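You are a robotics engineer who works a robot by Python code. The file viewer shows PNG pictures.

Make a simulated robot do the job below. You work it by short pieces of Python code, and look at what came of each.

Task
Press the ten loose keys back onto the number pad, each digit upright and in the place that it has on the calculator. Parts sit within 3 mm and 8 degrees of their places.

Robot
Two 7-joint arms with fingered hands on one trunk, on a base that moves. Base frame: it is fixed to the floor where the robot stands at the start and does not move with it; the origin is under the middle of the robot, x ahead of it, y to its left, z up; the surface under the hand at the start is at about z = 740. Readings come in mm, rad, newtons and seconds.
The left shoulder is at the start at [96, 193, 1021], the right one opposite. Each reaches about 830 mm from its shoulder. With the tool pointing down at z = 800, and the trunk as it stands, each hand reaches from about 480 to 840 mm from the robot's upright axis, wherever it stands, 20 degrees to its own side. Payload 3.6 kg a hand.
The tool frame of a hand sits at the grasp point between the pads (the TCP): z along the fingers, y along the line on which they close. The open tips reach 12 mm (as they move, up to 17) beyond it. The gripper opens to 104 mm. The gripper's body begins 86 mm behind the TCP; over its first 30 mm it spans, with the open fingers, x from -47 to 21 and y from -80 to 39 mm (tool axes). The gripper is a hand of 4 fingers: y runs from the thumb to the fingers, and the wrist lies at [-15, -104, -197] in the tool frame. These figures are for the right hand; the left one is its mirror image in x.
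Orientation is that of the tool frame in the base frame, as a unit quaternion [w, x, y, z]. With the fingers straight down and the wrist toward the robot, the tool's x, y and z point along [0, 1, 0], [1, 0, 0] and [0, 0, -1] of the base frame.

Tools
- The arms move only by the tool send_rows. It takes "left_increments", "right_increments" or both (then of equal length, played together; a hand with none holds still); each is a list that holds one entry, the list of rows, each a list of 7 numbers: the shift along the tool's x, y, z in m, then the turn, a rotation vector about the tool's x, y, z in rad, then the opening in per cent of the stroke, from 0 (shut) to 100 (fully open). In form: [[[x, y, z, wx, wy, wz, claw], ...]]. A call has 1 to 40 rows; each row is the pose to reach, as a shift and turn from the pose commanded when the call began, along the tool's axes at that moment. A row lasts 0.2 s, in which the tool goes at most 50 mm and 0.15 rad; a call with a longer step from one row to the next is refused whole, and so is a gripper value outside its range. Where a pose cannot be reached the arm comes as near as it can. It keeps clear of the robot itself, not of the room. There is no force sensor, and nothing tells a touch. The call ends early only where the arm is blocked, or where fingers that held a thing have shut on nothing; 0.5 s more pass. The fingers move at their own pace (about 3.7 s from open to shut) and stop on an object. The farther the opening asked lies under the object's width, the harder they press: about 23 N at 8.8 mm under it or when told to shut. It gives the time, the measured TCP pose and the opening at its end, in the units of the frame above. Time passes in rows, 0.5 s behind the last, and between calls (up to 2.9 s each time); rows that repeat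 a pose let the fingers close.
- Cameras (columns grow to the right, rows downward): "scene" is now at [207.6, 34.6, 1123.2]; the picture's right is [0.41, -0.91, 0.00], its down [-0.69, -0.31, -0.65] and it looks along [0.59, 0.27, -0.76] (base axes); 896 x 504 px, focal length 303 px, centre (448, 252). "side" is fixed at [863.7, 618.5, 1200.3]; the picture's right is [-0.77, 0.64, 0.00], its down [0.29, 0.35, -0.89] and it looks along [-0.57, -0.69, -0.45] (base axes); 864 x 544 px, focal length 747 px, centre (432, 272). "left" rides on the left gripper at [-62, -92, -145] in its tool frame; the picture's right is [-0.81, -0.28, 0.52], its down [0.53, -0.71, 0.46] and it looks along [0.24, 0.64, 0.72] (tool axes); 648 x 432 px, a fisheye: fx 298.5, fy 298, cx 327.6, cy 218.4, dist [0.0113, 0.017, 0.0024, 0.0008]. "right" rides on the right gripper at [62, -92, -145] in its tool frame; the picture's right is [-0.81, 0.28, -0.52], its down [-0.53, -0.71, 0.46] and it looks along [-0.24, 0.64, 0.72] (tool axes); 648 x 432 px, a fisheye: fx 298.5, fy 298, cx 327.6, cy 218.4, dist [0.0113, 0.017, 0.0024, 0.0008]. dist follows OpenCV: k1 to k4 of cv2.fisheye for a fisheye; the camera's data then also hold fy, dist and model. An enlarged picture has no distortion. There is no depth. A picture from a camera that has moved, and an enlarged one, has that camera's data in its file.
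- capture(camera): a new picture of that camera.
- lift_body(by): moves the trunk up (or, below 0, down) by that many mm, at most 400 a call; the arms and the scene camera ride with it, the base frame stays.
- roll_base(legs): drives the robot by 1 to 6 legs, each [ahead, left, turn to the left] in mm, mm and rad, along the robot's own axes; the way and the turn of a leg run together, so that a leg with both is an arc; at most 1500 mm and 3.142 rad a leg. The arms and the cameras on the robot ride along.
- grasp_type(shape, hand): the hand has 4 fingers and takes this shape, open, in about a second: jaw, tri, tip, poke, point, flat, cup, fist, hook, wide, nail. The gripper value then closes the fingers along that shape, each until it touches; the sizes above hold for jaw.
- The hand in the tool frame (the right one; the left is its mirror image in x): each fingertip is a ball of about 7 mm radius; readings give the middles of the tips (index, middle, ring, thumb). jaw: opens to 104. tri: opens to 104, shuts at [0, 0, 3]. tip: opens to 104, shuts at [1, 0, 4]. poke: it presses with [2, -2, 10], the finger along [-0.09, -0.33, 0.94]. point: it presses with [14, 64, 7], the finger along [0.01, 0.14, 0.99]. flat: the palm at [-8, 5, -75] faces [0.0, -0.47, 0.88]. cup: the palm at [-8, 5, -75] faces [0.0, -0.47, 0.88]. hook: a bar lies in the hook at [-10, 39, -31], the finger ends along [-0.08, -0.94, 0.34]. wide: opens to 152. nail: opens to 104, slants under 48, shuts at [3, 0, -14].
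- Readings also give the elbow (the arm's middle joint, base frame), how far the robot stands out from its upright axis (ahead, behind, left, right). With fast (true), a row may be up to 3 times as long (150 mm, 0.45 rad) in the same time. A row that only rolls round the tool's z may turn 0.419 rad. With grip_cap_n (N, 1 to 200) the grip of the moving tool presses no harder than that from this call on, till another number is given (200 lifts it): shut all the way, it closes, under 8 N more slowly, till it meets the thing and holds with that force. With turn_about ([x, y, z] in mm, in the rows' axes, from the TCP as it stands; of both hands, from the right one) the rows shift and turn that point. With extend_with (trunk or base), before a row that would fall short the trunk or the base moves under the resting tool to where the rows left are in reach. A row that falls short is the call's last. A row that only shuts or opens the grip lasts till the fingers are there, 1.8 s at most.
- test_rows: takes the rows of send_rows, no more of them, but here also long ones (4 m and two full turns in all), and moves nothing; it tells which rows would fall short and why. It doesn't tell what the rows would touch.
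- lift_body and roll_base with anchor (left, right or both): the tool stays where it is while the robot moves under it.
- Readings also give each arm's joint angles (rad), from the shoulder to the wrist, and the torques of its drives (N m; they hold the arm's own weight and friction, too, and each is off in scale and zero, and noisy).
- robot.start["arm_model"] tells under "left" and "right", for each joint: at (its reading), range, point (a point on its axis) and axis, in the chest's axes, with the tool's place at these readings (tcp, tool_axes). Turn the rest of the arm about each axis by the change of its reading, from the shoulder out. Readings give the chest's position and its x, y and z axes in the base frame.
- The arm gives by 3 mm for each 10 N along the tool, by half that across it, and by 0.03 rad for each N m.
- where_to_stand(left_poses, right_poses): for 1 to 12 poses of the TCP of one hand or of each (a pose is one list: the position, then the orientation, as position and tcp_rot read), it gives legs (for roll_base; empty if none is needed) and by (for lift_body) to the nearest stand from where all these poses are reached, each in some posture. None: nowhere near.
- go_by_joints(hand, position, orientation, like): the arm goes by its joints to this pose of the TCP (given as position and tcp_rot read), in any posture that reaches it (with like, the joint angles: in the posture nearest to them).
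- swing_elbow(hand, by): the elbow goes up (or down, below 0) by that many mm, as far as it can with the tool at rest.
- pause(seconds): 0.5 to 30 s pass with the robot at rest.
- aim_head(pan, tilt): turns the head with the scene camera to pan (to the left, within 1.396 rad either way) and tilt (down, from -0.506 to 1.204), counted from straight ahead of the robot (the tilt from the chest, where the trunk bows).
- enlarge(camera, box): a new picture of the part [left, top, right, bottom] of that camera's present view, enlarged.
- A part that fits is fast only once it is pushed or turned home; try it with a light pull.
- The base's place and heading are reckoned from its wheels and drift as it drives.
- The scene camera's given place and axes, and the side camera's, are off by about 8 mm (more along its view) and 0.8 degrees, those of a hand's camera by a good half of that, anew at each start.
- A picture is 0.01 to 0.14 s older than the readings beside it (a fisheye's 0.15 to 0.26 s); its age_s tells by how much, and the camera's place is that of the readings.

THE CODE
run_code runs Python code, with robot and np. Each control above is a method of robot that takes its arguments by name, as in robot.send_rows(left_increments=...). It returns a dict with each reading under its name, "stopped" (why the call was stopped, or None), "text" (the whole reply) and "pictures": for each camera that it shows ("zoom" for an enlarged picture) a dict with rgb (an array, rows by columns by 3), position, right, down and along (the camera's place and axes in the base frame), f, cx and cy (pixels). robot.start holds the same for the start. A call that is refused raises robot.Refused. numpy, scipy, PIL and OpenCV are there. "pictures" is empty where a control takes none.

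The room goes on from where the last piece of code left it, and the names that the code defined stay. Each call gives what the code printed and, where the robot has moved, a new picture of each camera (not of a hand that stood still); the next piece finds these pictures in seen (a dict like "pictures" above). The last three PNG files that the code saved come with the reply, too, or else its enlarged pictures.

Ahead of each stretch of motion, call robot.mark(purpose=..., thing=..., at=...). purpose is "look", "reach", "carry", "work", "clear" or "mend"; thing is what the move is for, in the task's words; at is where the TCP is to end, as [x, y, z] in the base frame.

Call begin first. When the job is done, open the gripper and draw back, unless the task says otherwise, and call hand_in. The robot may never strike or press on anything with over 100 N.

Request:
begin()

```text
The code runs in /workdir/runs/start0.
t: 0.0
left_position: [447.1, 322.5, 1015.7]
left_tcp_rot: [0.0, 0.707, 0.708, 0.0]
left_finger_gap: 103.7
left_shape: jaw
left_fingertips: [[-6.1, 58.1, 3.0], [11.1, 58.7, 3.5], [28.2, 59.2, 0.1], [0.5, -59.0, 2.5]]
left_joint angles: [1.735, 1.133, -0.197, 2.124, 1.363, -2.009, 0.648]
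left_joint torques: [9.93, 4.8, 4.1, -1.31, -0.39, 0.51, 0.16]
left_elbow: [232.1, 472.0, 978.4]
right_position: [435.1, -115.8, 1014.6]
right_tcp_rot: [0.001, 0.707, 0.707, -0.001]
right_finger_gap: 103.5
right_shape: jaw
right_fingertips: [[6.2, 57.9, 2.5], [-11.4, 58.8, 3.8], [-27.9, 58.9, 0.4], [0.0, -59.3, 2.3]]
right_joint angles: [2.342, 0.728, -0.941, 2.26, 1.429, -2.011, 1.379]
right_joint torques: [11.65, 0.28, 4.99, -2.85, -0.63, 0.17, -0.1]
right_elbow: [341.9, -382.9, 1070.1]
trunk travel left (down, up): [-248.0, 288.0]
robot x, y, heading: [1.0, -1.8, -0.001]
stands out: [523.0, 292.0, 550.0, 457.0]
chest position: [80.2, -0.2, 1032.7]
chest axes: [[0.8003, 0.0, -0.5996], [0.0, 1.0, 0.0], [0.5996, 0.0, 0.8003]]
head pan, tilt: [0.422, 0.86]
at 0 s; pictures: scene, right, left, side
```

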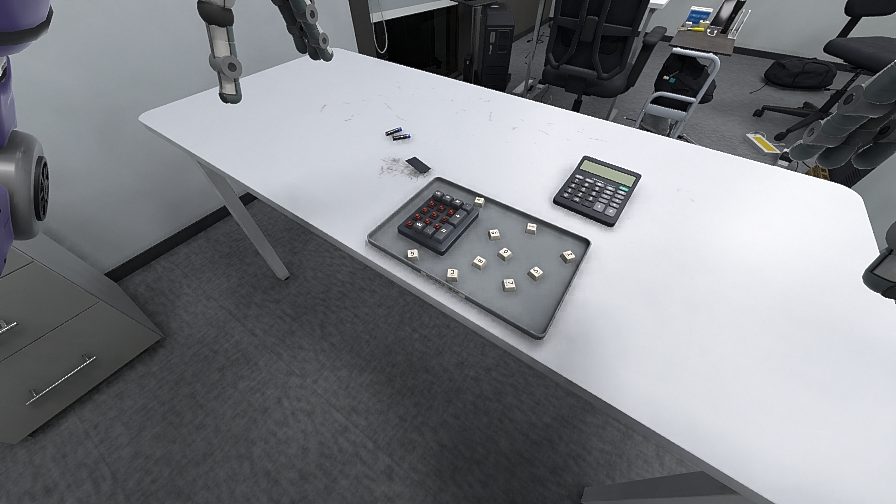

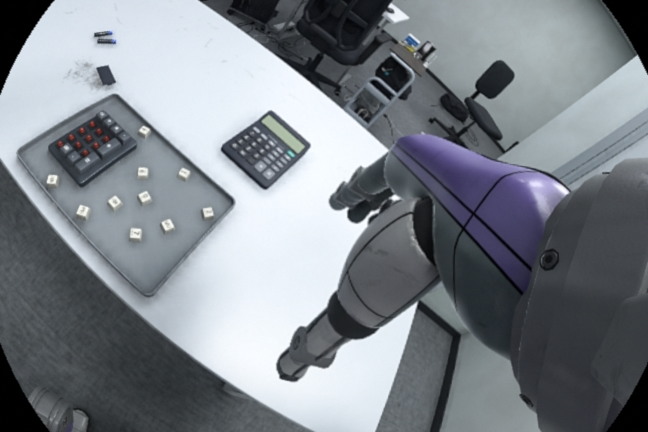

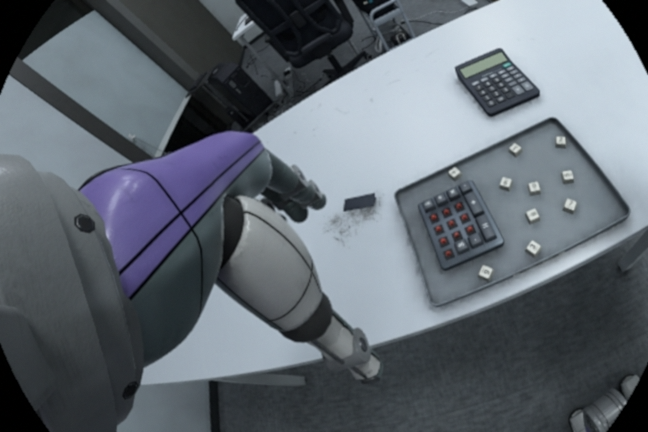

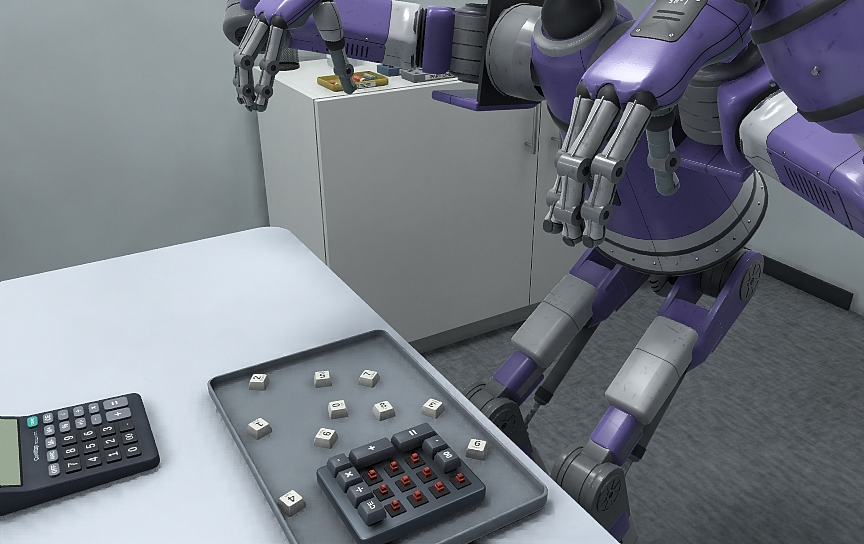

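```python
from PIL import Image
import cv2, pickle
print(robot.start.keys())
print(robot.start['arm_model'])
for k,v in robot.start['pictures'].items():
    print(k,{a:b for a,b in v.items() if a!='rgb'})
Z={}
def zoom(cam,box,name):
    r=robot.enlarge(camera=cam,box=box)
    p=r['pictures']['zoom']
    Z[name]=p
    Image.fromarray(np.array(p['rgb']).astype(np.uint8)).save(name+'.png')
    print(name,np.array(p['rgb']).shape,{a:b for a,b in p.items() if a!='rgb'})
    return p
zoom('scene',[360,170,600,345],'sc_tray')
zoom('scene',[540,145,660,235],'sc_calc')
zoom('side',[200,320,560,544],'sd_tray')
```

```text
dict_keys(['stopped', 'text', 't', 'left_position', 'left_tcp_rot', 'left_finger_gap', 'left_shape', 'left_fingertips', 'left_joint angles', 'left_joint torques', 'left_elbow', 'right_position', 'right_tcp_rot', 'right_finger_gap', 'right_shape', 'right_fingertips', 'right_joint angles', 'right_joint torques', 'right_elbow', 'trunk travel left (down, up)', 'robot x, y, heading', 'stands out', 'chest position', 'chest axes', 'head pan, tilt', 'pictures', 'arm_model'])
{'left': {'at': [1.73573, 1.13359, -0.19757, 2.12319, 1.36293, -2.0094, 0.64752], 'range': [[-1.15192, 2.96706], [-0.40143, 2.56563], [-2.56563, 2.56563], [0.03491, 2.51327], [-2.86234, 2.86234], [-2.00713, 2.00713], [-3.00197, 3.00197]], 'point': [[20.0, 124.6, 0.0], [20.0, 192.6, 0.0], [59.1, 277.4, 6.5], [150.8, 472.8, 50.7], [142.3, 443.7, 142.5], [101.8, 336.8, 301.5], [154.6, 336.8, 286.2]], 'axis': [[0.0, -1.0, 0.0], [-0.1642, 0.0, 0.9864], [-0.4177, -0.9059, -0.0695], [0.9085, -0.4152, -0.0478], [0.2069, 0.5461, -0.8117], [-0.1679, -0.7976, -0.5794], [-0.9605, 0.0, 0.2783]], 'slides': [False, False, False, False, False, False, False], 'tcp': [303.6, 321.8, 206.3], 'tool_axes': [[0.0, 1.0, 0.0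], [0.8003, 0.0, 0.5996], [0.5996, 0.0, -0.8003]]}, 'right': {'at': [2.34223, 0.7285, -0.94021, 2.26055, 1.42942, -2.0101, 1.37916], 'range': [[-1.15192, 2.96706], [-0.40143, 2.56563], [-2.56563, 2.56563], [0.03491, 2.51327], [-2.86234, 2.86234], [-2.00713, 2.00713], [-3.00197, 3.00197]], 'point': [[20.0, -124.6, 0.0], [20.0, -192.6, 0.0], [70.1, -254.9, 48.7], [186.2, -382.8, 185.6], [164.5, -304.7, 238.2], [94.0, -130.7, 293.9], [146.8, -130.7, 278.6]], 'axis': [[0.0, -1.0, 0.0], [0.6972, 0.0, -0.7169], [0.5349, -0.6658, 0.5202], [-0.8445, -0.44, 0.3053], [-0.3601, 0.8885, 0.2842], [0.2735, -0.1907, 0.9428], [0.9604, -0.0002, -0.2786]], 'slides': [False, False, False, False, False, False, False], 'tcp': [295.8, -115.7, 198.6], 'tool_axes': [[0.0002, 1.0, 0.0002], [0.8005, -0.0003, 0.5993], [0.5993, 0.0, -0.8005]]}}
scene {'position': array([ 207.6,   34.6, 1123.2]), 'right': array([ 0.4104, -0.9119,  0.    ]), 'down': array([-0.6918, -0.3113, -0.6515]), 'along': array([ 0.5941,  0.2674, -0.7586]), 'f': 303.0, 'cx': 448.0, 'cy': 252.0, 'age_s': 0.018}
right {'position': array([ 345.5,  -54. , 1160.2]), 'right': array([ 0.2729, -0.8114,  0.5169]), 'down': array([-0.7128, -0.5315, -0.4577]), 'along': array([ 0.6461, -0.2435, -0.7233]), 'f': 298.5, 'cx': 327.6, 'cy': 218.4, 'fy': 298.0, 'dist': array([0.0113, 0.017 , 0.0024, 0.0008]), 'model': 'fisheye', 'age_s': 0.232}
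left {'position': array([ 357.1,  260. , 1160.5]), 'right': array([-0.2759, -0.8109, -0.5161]), 'down': array([-0.7133,  0.5326, -0.4555]), 'along': array([ 0.6442,  0.2425, -0.7254]), 'f': 298.5, 'cx': 327.6, 'cy': 218.4, 'fy': 298.0, 'dist': array([0.0113, 0.017 , 0.0024, 0.0008]), 'model': 'fisheye', 'age_s': 0.197}
side {'position': array([ 863.7,  618.5, 1200.3]), 'right': array([-0.7697,  0.6384,  0.    ]), 'down': array([ 0.288 ,  0.3473, -0.8924]), 'along': array([-0.5698, -0.6869, -0.4512]), 'f': 747.3, 'cx': 432.0, 'cy': 272.0, 'age_s': 0.031}
sc_tray (504, 896, 3) {'position': array([ 207.6,   34.6, 1123.2]), 'right': array([ 0.4104, -0.9119,  0.    ]), 'down': array([-0.6918, -0.3113, -0.6515]), 'along': array([ 0.5941,  0.2674, -0.7586]), 'f': 872.7, 'cx': 355.8, 'cy': 236.2, 'age_s': 0.018}
sc_calc (504, 896, 3) {'position': array([ 207.6,   34.6, 1123.2]), 'right': array([ 0.4104, -0.9119,  0.    ]), 'down': array([-0.6918, -0.3113, -0.6515]), 'along': array([ 0.5941,  0.2674, -0.7586]), 'f': 1697.0, 'cx': -403.2, 'cy': 599.2, 'age_s': 0.018}
sd_tray (544, 864, 3) {'position': array([ 863.7,  618.5, 1200.3]), 'right': array([-0.7697,  0.6384,  0.    ]), 'down': array([ 0.288 ,  0.3473, -0.8924]), 'along': array([-0.5698, -0.6869, -0.4512]), 'f': 1793.6, 'cx': 556.8, 'cy': -108.8, 'age_s': 0.031}
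at 0 s; pictures: sc_tray.png, sc_calc.png, sd_tray.png
```

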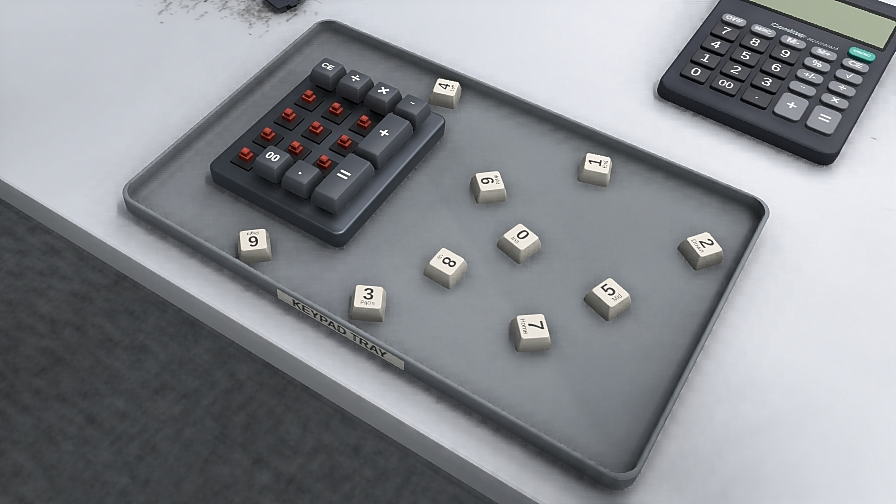

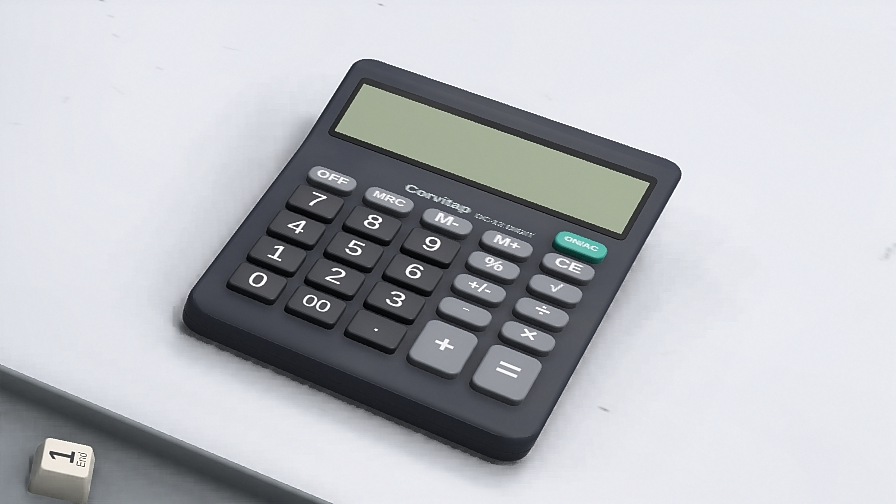

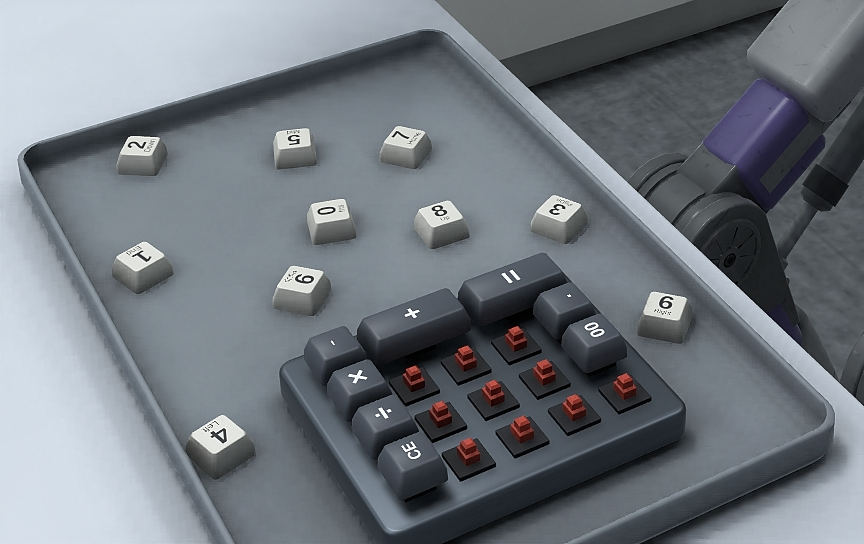

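```python
zoom('side',[305,420,495,540],'sd_pad')
zoom('scene',[375,180,524,264],'sc_pad')
zoom('scene',[440,215,589,299],'sc_keys')
```

```text
sd_pad (544, 864, 3) {'position': array([ 863.7,  618.5, 1200.3]), 'right': array([-0.7697,  0.6384,  0.    ]), 'down': array([ 0.288 ,  0.3473, -0.8924]), 'along': array([-0.5698, -0.6869, -0.4512]), 'f': 3387.8, 'cx': 577.1, 'cy': -670.9, 'age_s': 0.031}
sc_pad (504, 896, 3) {'position': array([ 207.6,   34.6, 1123.2]), 'right': array([ 0.4104, -0.9119,  0.    ]), 'down': array([-0.6918, -0.3113, -0.6515]), 'along': array([ 0.5941,  0.2674, -0.7586]), 'f': 1818.2, 'cx': 439.0, 'cy': 432.0, 'age_s': 0.018}
sc_keys (504, 896, 3) {'position': array([ 207.6,   34.6, 1123.2]), 'right': array([ 0.4104, -0.9119,  0.    ]), 'down': array([-0.6918, -0.3113, -0.6515]), 'along': array([ 0.5941,  0.2674, -0.7586]), 'f': 1818.2, 'cx': 49.0, 'cy': 222.0, 'age_s': 0.018}
at 0 s; pictures: sd_pad.png, sc_pad.png, sc_keys.png
```

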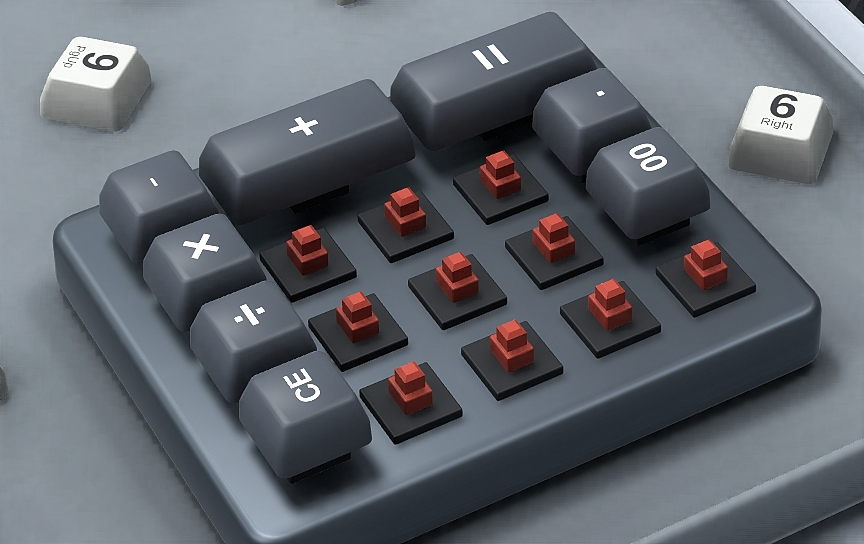

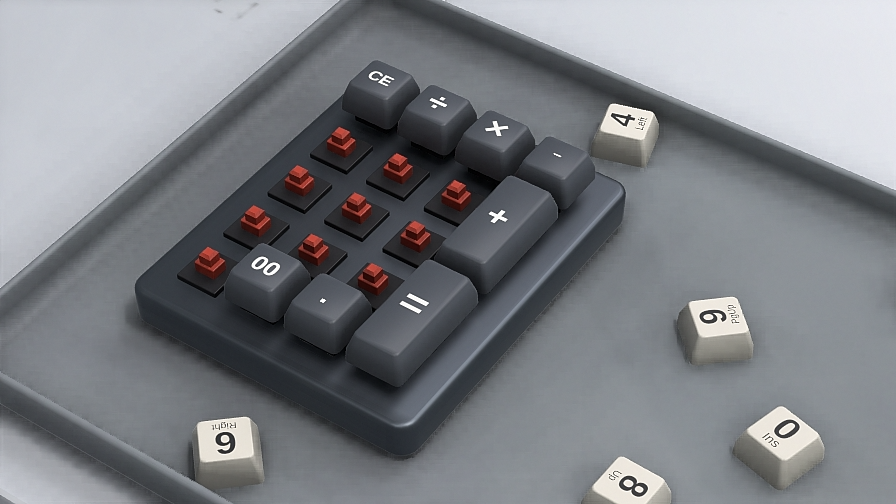

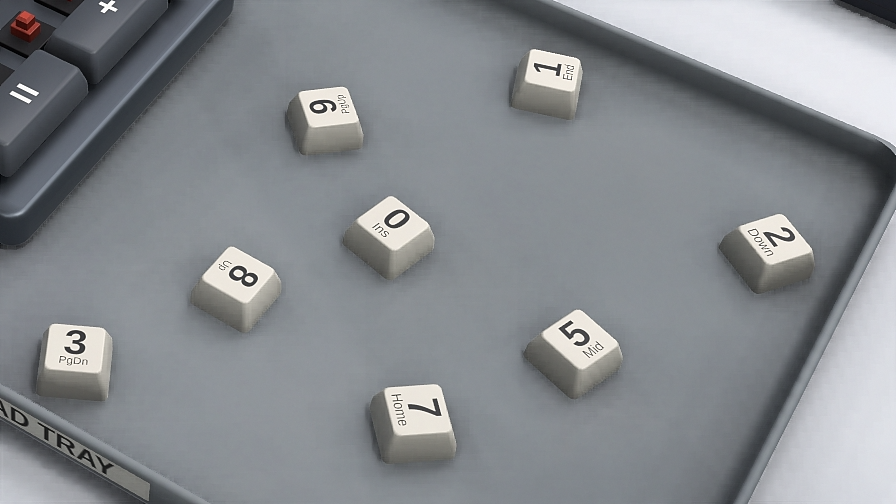

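```python
zoom('right',[20,95,230,255],'r_tray')
zoom('left',[400,130,620,290],'l_tray')
zoom('right',[40,105,160,195],'r_pad')
```

```text
r_tray (648, 648, 3) {'position': array([ 345.5,  -54. , 1160.2]), 'right': array([ 0.2729, -0.8114,  0.5169]), 'down': array([-0.7128, -0.5315, -0.4577]), 'along': array([ 0.6461, -0.2435, -0.7233]), 'f': 481.2, 'cx': 811.7, 'cy': 442.0, 'age_s': 0.232}
l_tray (648, 648, 3) {'position': array([ 357.1,  260. , 1160.5]), 'right': array([-0.2759, -0.8109, -0.5161]), 'down': array([-0.7133,  0.5326, -0.4555]), 'along': array([ 0.6442,  0.2425, -0.7254]), 'f': 530.9, 'cx': -131.3, 'cy': 347.5, 'age_s': 0.197}
r_pad (648, 648, 3) {'position': array([ 345.5,  -54. , 1160.2]), 'right': array([ 0.2729, -0.8114,  0.5169]), 'down': array([-0.7128, -0.5315, -0.4577]), 'along': array([ 0.6461, -0.2435, -0.7233]), 'f': 776.9, 'cx': 1134.4, 'cy': 581.9, 'age_s': 0.232}
at 0 s; pictures: r_tray.png, l_tray.png, r_pad.png
```

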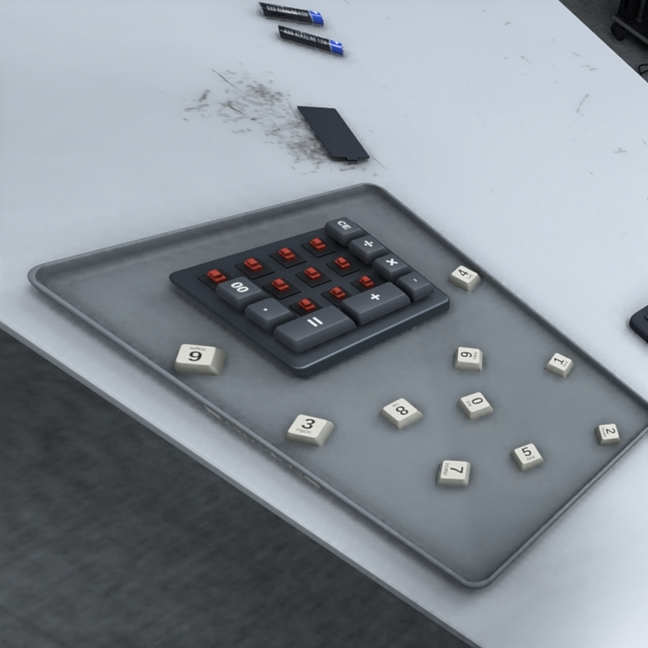

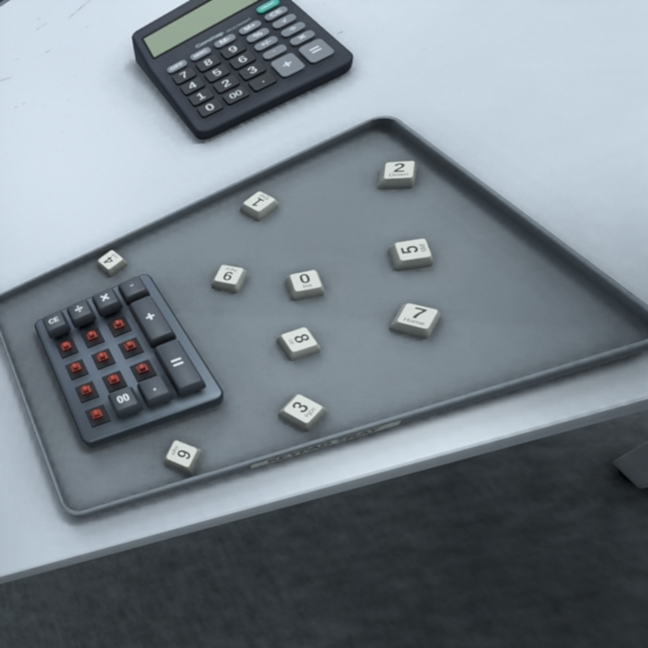

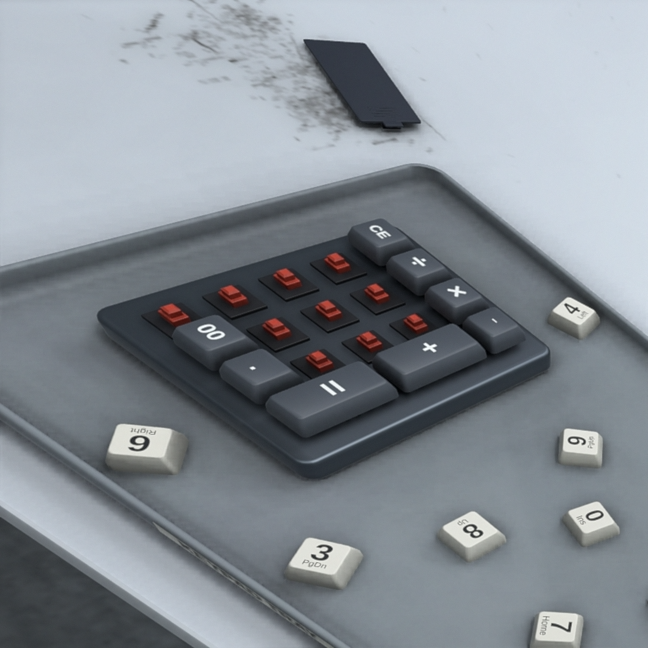

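```python
from scipy.spatial.transform import Rotation as Rot
from scipy.optimize import least_squares
np.set_printoptions(precision=2,suppress=True,linewidth=160)
def camR(p):
    M=np.stack([p['right'],p['down'],p['along']],1).astype(float)
    u,s,vt=np.linalg.svd(M); return u@vt
def ray(p,uv):
    d=np.array([(uv[0]-p['cx'])/p['f'],(uv[1]-p['cy'])/p['f'],1.])
    d=camR(p)@d; return np.array(p['position'],float),d/np.linalg.norm(d)
def onz(p,uv,z):
    o,d=ray(p,uv); return o+d*(z-o[2])/d[2]
def proj(p,X):
    X=np.atleast_2d(X); c=(X-p['position'])@camR(p)
    if p.get('model')=='fisheye':
        r=np.hypot(c[:,0],c[:,1]); th=np.arctan2(r,c[:,2]); k=p['dist']
        td=th*(1+k[0]*th**2+k[1]*th**4+k[2]*th**6+k[3]*th**8)
        return np.stack([p['f']*td*c[:,0]/r+p['cx'],p['fy']*td*c[:,1]/r+p['cy']],1)
    return np.stack([p['f']*c[:,0]/c[:,2]+p['cx'],p['f']*c[:,1]/c[:,2]+p['cy']],1)
def tri(rays):
    A=np.zeros((3,3));b=np.zeros(3)
    for o,d in rays:
        M=np.eye(3)-np.outer(d,d);A+=M;b+=M@o
    X=np.linalg.solve(A,b)
    return X,[np.linalg.norm(np.cross(X-o,d)) for o,d in rays]
obs={'sc_tray':{4:(447,87),9:(488,180),1:(596,162),0:(520,237),8:(446,261),2:(704,245),5:(611,292),7:(531,325),3:(368,296),6:(253,239)},
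'sd_tray':{4:(218,431),9:(300,278),1:(139,254),0:(331,209),8:(441,212),2:(141,146),5:(294,138),7:(406,136),3:(560,207),6:(665,305)},
'r_tray':{4:(464,273),9:(467,355),1:(560,360),0:(475,401),8:(400,409),2:(609,432),5:(527,453),7:(453,469),3:(307,426),6:(196,355)},
'l_tray':{4:(110,260),9:(229,274),1:(259,201),0:(305,280),8:(299,339),2:(400,170),5:(412,249),7:(417,316),3:(303,409),6:(182,454)}}
K0={}
for k in range(10):
    X,e=tri([ray(Z[n],obs[n][k]) for n in obs]); K0[k]=X
    print(k,X,np.array(e))
st={'sd_pad':{7:(410,370),4:(510,328),1:(610,287),0:(706,248),8:(356,300),5:(457,260),2:(553,221),9:(306,233),6:(403,195),3:(499,159)},
'sc_pad':{7:(340,133),4:(298,171),1:(254,211),0:(208,254),8:(397,159),5:(356,199),2:(313,240),9:(456,186),6:(415,227),3:(373,269)}}
S0={}
for k in range(10):
    X,e=tri([ray(Z[n],st[n][k]) for n in st]); S0[k]=X
    print('stem',k,X,np.array(e))
```

```text
0 [546.26  84.22 746.72] [4.92 5.84 7.58 9.76]
1 [622.66  60.09 747.73] [4.8  6.44 8.16 9.94]
2 [584.47 -12.3  745.11] [ 4.96  7.19  7.69 10.34]
3 [470.96 145.32 746.33] [3.5  5.07 6.82 8.94]
4 [649.77 169.26 748.63] [4.67 5.82 8.26 8.72]
5 [529.19  27.95 745.64] [4.91 6.31 7.65 9.94]
6 [480.05 220.63 746.71] [2.81 4.51 6.81 8.4 ]
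7 [489.94  59.96 745.94] [4.3  5.72 7.04 9.77]
8 [511.65 115.87 746.59] [4.15 5.43 7.18 9.52]
9 [580.26 114.93 747.31] [ 3.92  5.85  7.57 10.06]
stem 0 [529.81 253.66 755.69] [0.35 0.35]
stem 1 [550.98 250.1  756.06] [0.66 0.66]
stem 2 [547.43 228.83 755.5 ] [0.77 0.77]
stem 3 [544.04 207.82 755.03] [0.86 0.86]
stem 4 [572.09 246.41 756.09] [0.82 0.82]
stem 5 [568.3  225.28 755.53] [1.08 1.08]
stem 6 [564.91 204.13 755.15] [0.93 0.93]
stem 7 [592.82 242.82 756.11] [1.2 1.2]
stem 8 [589.43 221.74 755.7 ] [1.2 1.2]
stem 9 [585.82 200.55 755.31] [1.34 1.34]
at 0 s; pictures: none, as the robot has not moved
```

```python
P0=robot.start['pictures']
def zq(cam,box):
    r=robot.enlarge(camera=cam,box=[float(b) for b in box]); p=r['pictures']['zoom']; p['rgb']=np.array(p['rgb']).astype(np.uint8); return p
SZ={'scene':(896,504),'side':(864,544),'left':(648,432),'right':(648,432)}
def zoomat(cam,full,X,mag=6):
    u,v=proj(full,X)[0]; W,H=SZ[cam]
    w,h=W/mag,H/mag
    if cam in('left','right'): h=w
    l=np.clip(u-w/2,0,W-w); t=np.clip(v-h/2,0,H-h)
    return zq(cam,[l,t,l+w,t+h])
def crop(p,X,half,scale=1):
    u,v=proj(p,X)[0]
    l=int(round(u-half)); t=int(round(v-half))
    M=np.array([[scale,0,-l*scale+(scale-1)/2],[0,scale,-t*scale+(scale-1)/2]],float)
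    n=int(2*half*scale)
    q=dict(p); q['rgb']=cv2.warpAffine(p['rgb'],M,(n,n),flags=cv2.INTER_CUBIC)
    q['f']=p['f']*scale; q['cx']=(p['cx']-l)*scale; q['cy']=(p['cy']-t)*scale
    return q
def save(name,im): Image.fromarray(np.asarray(im).astype(np.uint8)).save(name+'.png')
KZ={}
for cam in ['scene','side','right','left']:
    for k in range(10):
        KZ[cam,k]=zoomat(cam,P0[cam],K0[k],6 if cam in('scene','side') else 9)
    KZ[cam,'pad']=zoomat(cam,P0[cam],S0[5]+[-5,0,0],{'scene':6,'side':5}.get(cam,8))
for cam,half,sc in [('scene',55,3),('side',82,2)]:
    ims=[crop(KZ[cam,k],K0[k],half,sc)['rgb'] for k in range(10)]
    print(cam,KZ[cam,0]['f'])
print([ (c,KZ[c,0]['f'],KZ[c,0]['rgb'].shape) for c in ['left','right']])
save('a',KZ['side',6]['rgb']);save('b',KZ['right','pad']['rgb']);save('c',KZ['left','pad']['rgb'])
```

```text
scene 1817.4
side 4482.2
[('left', 1606.2, (648, 648, 3)), ('right', 1801.7, (648, 648, 3))]
at 0 s; pictures: a.png, b.png, c.png
```

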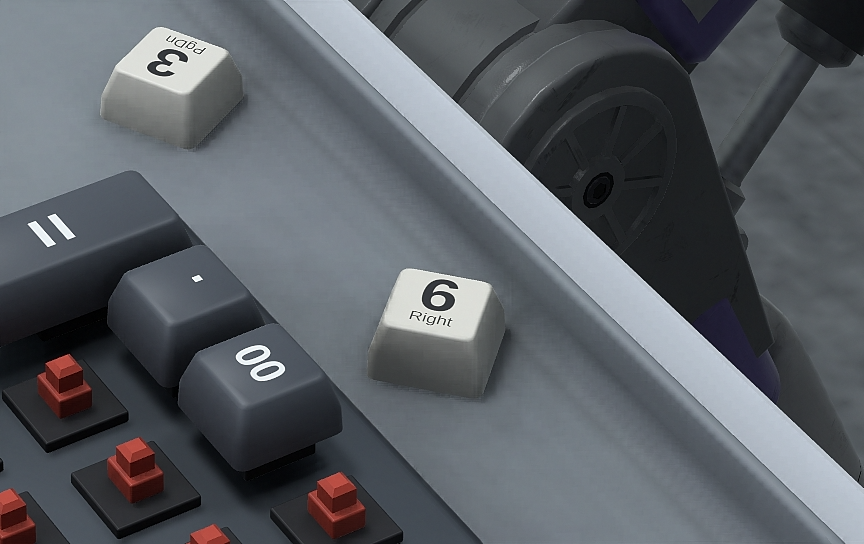

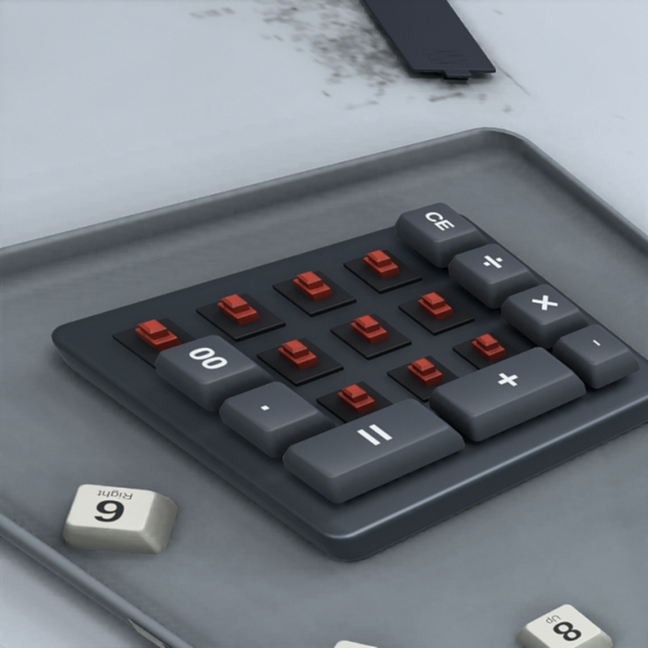

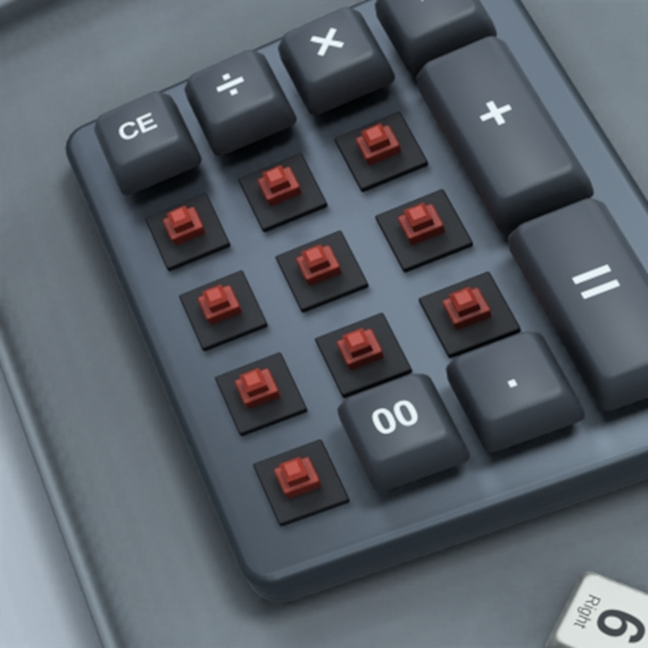

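```python
def rect(p,C,yaw=0,half=12,res=0.1,R=None):
    # top view; picture up = direction yaw (base), picture right = yaw-90
    n=int(round(2*half/res))
    g=(np.arange(n)+0.5)*res-half
    U,V=np.meshgrid(g,g)
    if R is None:
        up=np.array([np.cos(yaw),np.sin(yaw),0]); rt=np.array([np.sin(yaw),-np.cos(yaw),0])
    else:
        up=R[:,0]; rt=-R[:,1]
    X=np.array(C)+U.reshape(-1,1)*rt-V.reshape(-1,1)*up
    uv=proj(p,X).reshape(n,n,2).astype(np.float32)-0.5
    return cv2.remap(p['rgb'],uv[...,0],uv[...,1],cv2.INTER_CUBIC)
nm={'scene':'sc_tray','side':'sd_tray','right':'r_tray','left':'l_tray'}
rows=[]
for cam in nm:
    rows.append(np.hstack([rect(KZ[cam,k],onz(Z[nm[cam]],obs[nm[cam]][k],K0[k][2]),half=12,res=0.15) for k in range(10)]))
save('a',np.vstack(rows))
```

```text
at 0 s; pictures: a.png
```

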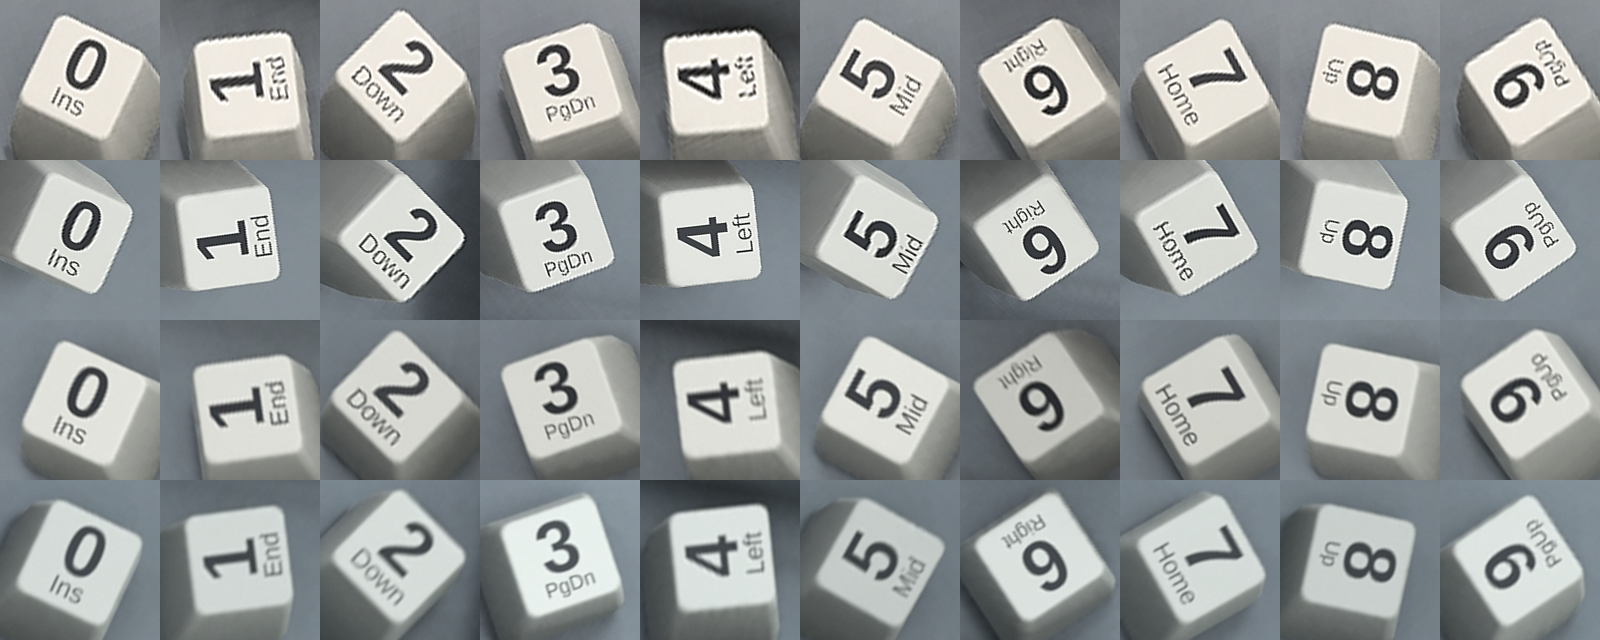

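```python
from scipy import ndimage as ndi
from scipy.optimize import minimize
Y0={0:-22,1:96,2:-46,3:17,4:95,5:60,6:-147,7:-61,8:-101,9:125}
def gray(im): return im.astype(np.float32).mean(2)
def fit_square(img,res,a0=7.7,init=(0,0,0),search=2.0):
    g=ndi.gaussian_filter(gray(img),0.15/res); n=g.shape[0]
    t=np.linspace(-0.75,0.75,25)
    def sc(q,d=0.35):
        cx,cy,th,a,b=q; tot=0
        for i in range(4):
            ang=th+i*np.pi/2; nx,ny=np.cos(ang),np.sin(ang); aa=a if i%2==0 else b
            px=cx+aa*nx-t*a0*ny; py=cy+aa*ny+t*a0*nx
            f=lambda s: ndi.map_coordinates(g,[(py+s*ny)/res+n/2-0.5,(px+s*nx)/res+n/2-0.5],order=1,mode='nearest')
            df=f(-d)-f(d)
            tot+=np.mean(np.sign(df)*np.sqrt(np.abs(df)))
        return -tot
    best=None
    for dx in np.arange(-search,search+.01,0.5):
        for dy in np.arange(-search,search+.01,0.5):
            q=[init[0]+dx,init[1]+dy,init[2],a0,a0]; s=sc(q,0.7)
            if best is None or s<best[0]: best=(s,q)
    q=np.array(best[1])
    for d in (0.6,0.3):
        sim=np.vstack([q]+[q+np.eye(5)[i]*[.3,.3,.04,.2,.2][i] for i in range(5)])
        r=minimize(sc,q,args=(d,),method='Nelder-Mead',options=dict(initial_simplex=sim,xatol=2e-3,fatol=1e-3)); q=r.x
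    return q,-r.fun
def fit_key(p,C,yaw,res=0.1,a0=7.7):
    im=rect(p,C,yaw,13,res); q,s=fit_square(im,res,a0)
    up=np.array([np.cos(yaw),np.sin(yaw),0]); rt=np.array([np.sin(yaw),-np.cos(yaw),0])
    return C+q[0]*rt-q[1]*up, yaw-q[2], q[3:], s
def nrm(p,X):
    c=(np.array(X)-p['position'])@camR(p); return c/np.linalg.norm(c)
OB=[] # (view, name, bearing in the camera, sigma rad)
KY={}
rows=[]
for cam in nm:
    ims=[]
    for k in range(10):
        p=KZ[cam,k]
        C,y,ab,s=fit_key(p,onz(Z[nm[cam]],obs[nm[cam]][k],747),np.radians(Y0[k]))
        KY[cam,k]=y; OB.append((cam+'0','k%d'%k,nrm(p,C),0.0005))
        print(cam,k,C,round(np.degrees(y),1),ab*2,round(s,1))
        ims.append(rect(p,C,y,12,0.15))
    rows.append(np.hstack(ims))
save('a',np.vstack(rows))
```

```text
scene 0 [540.33  81.59 747.  ] -25.6 [14.68 14.66] 37.5
scene 1 [616.53  56.4  747.  ] 96.0 [14.7 14.6] 38.8
scene 2 [577.29 -14.48 747.  ] -45.9 [14.69 14.6 ] 39.5
scene 3 [465.95 143.42 747.  ] 18.2 [14.64 14.7 ] 36.9
scene 4 [646.17 166.09 747.  ] 95.6 [14.79 14.71] 40.6
scene 5 [522.16  25.73 747.  ] 60.0 [14.64 14.6 ] 37.8
scene 6 [475.97 219.12 747.  ] -147.0 [14.6 14.8] 39.6
scene 7 [483.62  57.54 747.  ] -61.0 [14.62 14.6 ] 39.6
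scene 8 [506.09 113.69 747.  ] -102.8 [14.68 14.66] 36.0
scene 9 [575.21 111.69 747.  ] 123.1 [14.75 14.67] 39.4
side 0 [550.91  94.45 747.  ] -24.3 [14.16 14.31] 33.6
side 1 [625.57  71.08 747.  ] 97.7 [14.32 14.13] 35.8
side 2 [589.16   2.07 747.  ] -44.7 [14.23 14.27] 41.6
side 3 [476.87 153.57 747.  ] 19.2 [14.27 14.31] 36.7
side 4 [651.75 177.25 747.  ] 96.3 [14.36 14.21] 37.3
side 5 [535.25  39.86 747.  ] 61.2 [15.94 14.15] 31.0
side 6 [484.83 226.92 747.  ] -146.2 [14.4  14.27] 37.3
side 7 [496.2  70.6 747. ] -59.8 [14.29 14.25] 35.5
side 8 [516.76 125.18 747.  ] -101.7 [14.39 14.13] 33.9
side 9 [584.11 123.98 747.  ] 124.2 [14.27 14.29] 36.8
right 0 [548.7   91.23 747.  ] -24.4 [14.89 14.91] 34.6
right 1 [625.99  67.26 747.  ] 97.8 [14.89 14.82] 32.5
right 2 [588.09  -5.13 747.  ] -44.5 [14.82 14.83] 34.9
right 3 [472.42 152.32 747.  ] 19.3 [14.87 14.85] 33.0
right 4 [653.36 178.59 747.  ] 96.5 [14.93 14.91] 35.0
right 5 [531.57  34.34 747.  ] 61.3 [14.91 14.83] 35.0
right 6 [480.95 228.85 747.  ] -146.0 [14.83 14.88] 32.4
right 7 [492.02  65.81 747.  ] -59.8 [14.86 14.8 ] 31.5
right 8 [513.5  123.01 747.  ] -101.7 [14.88 14.87] 33.0
right 9 [583.16 122.39 747.  ] 124.3 [14.89 14.82] 31.7
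left 0 [549.14  73.86 747.  ] -25.0 [14.85 14.95] 32.0
left 1 [626.58  48.69 747.  ] 97.2 [14.97 14.92] 33.0
left 2 [587.77 -23.33 747.  ] -45.2 [14.83 15.  ] 32.5
left 3 [473.2  136.14 747.  ] 18.6 [14.85 14.74] 34.7
left 4 [654.77 159.66 747.  ] 96.0 [15.   14.93] 38.0
left 5 [531.47  17.23 747.  ] 60.7 [14.92 14.83] 31.9
left 6 [482.33 212.36 747.  ] -147.0 [14.99 14.7 ] 35.2
left 7 [492.02  49.39 747.  ] -61.0 [14.8 14.9] 32.1
left 8 [514.07 106.2  747.  ] -102.3 [14.9 14.9] 32.8
left 9 [583.92 104.51 747.  ] 123.5 [14.85 14.91] 33.0
at 0 s; pictures: a.png
```

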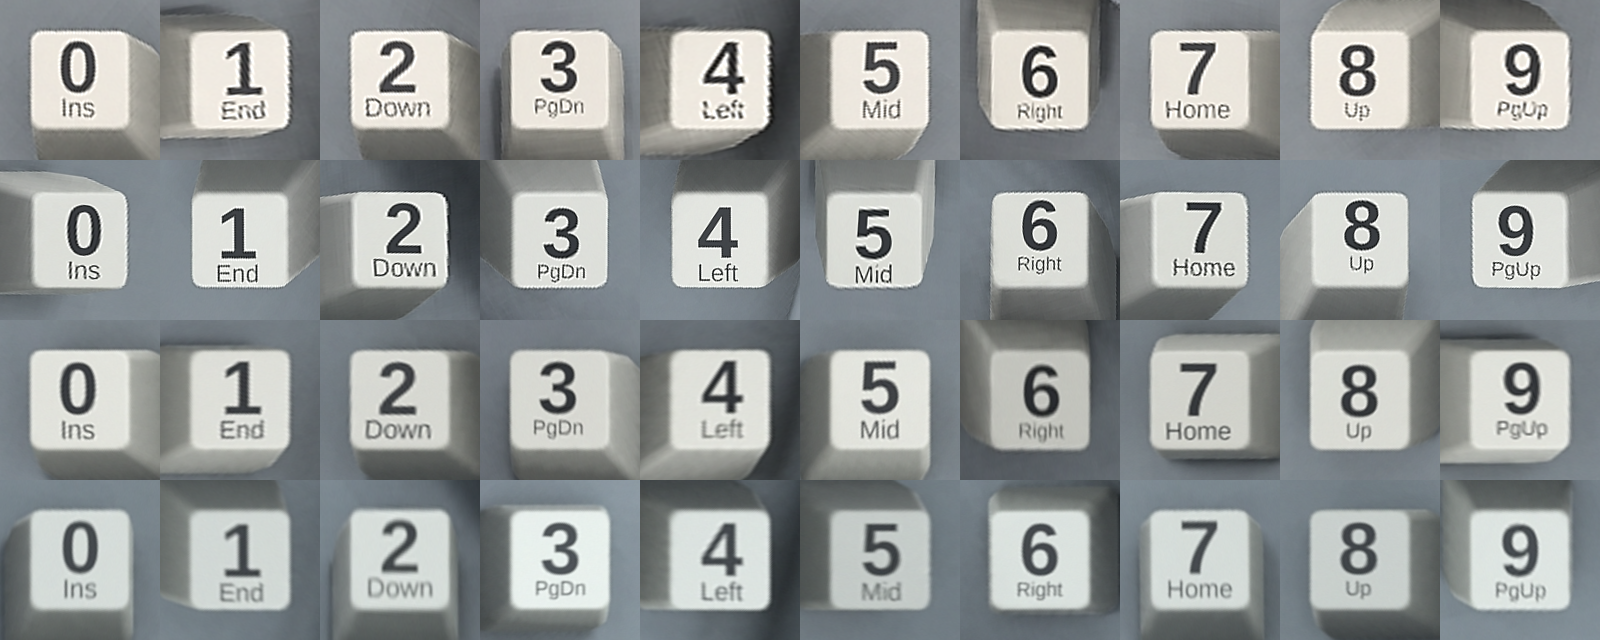

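```python
OB=[o for o in OB if not(o[0]=='side0' and o[1]=='k5')]
PY=np.radians(-9.8)
c5={'scene':onz(Z['sc_pad'],st['sc_pad'][5],760),'side':onz(Z['sd_pad'],st['sd_pad'][5],760),'right':onz(KZ['right','pad'],(366,320),760),'left':onz(KZ['left','pad'],(319,255),760)}
ims=[rect(KZ[c,'pad'],c5[c]+[-2,-10,0],PY,60,0.15) for c in nm]
save('a',np.vstack([np.hstack(ims[:2]),np.hstack(ims[2:])]))
```

```text
at 0 s; pictures: a.png
```

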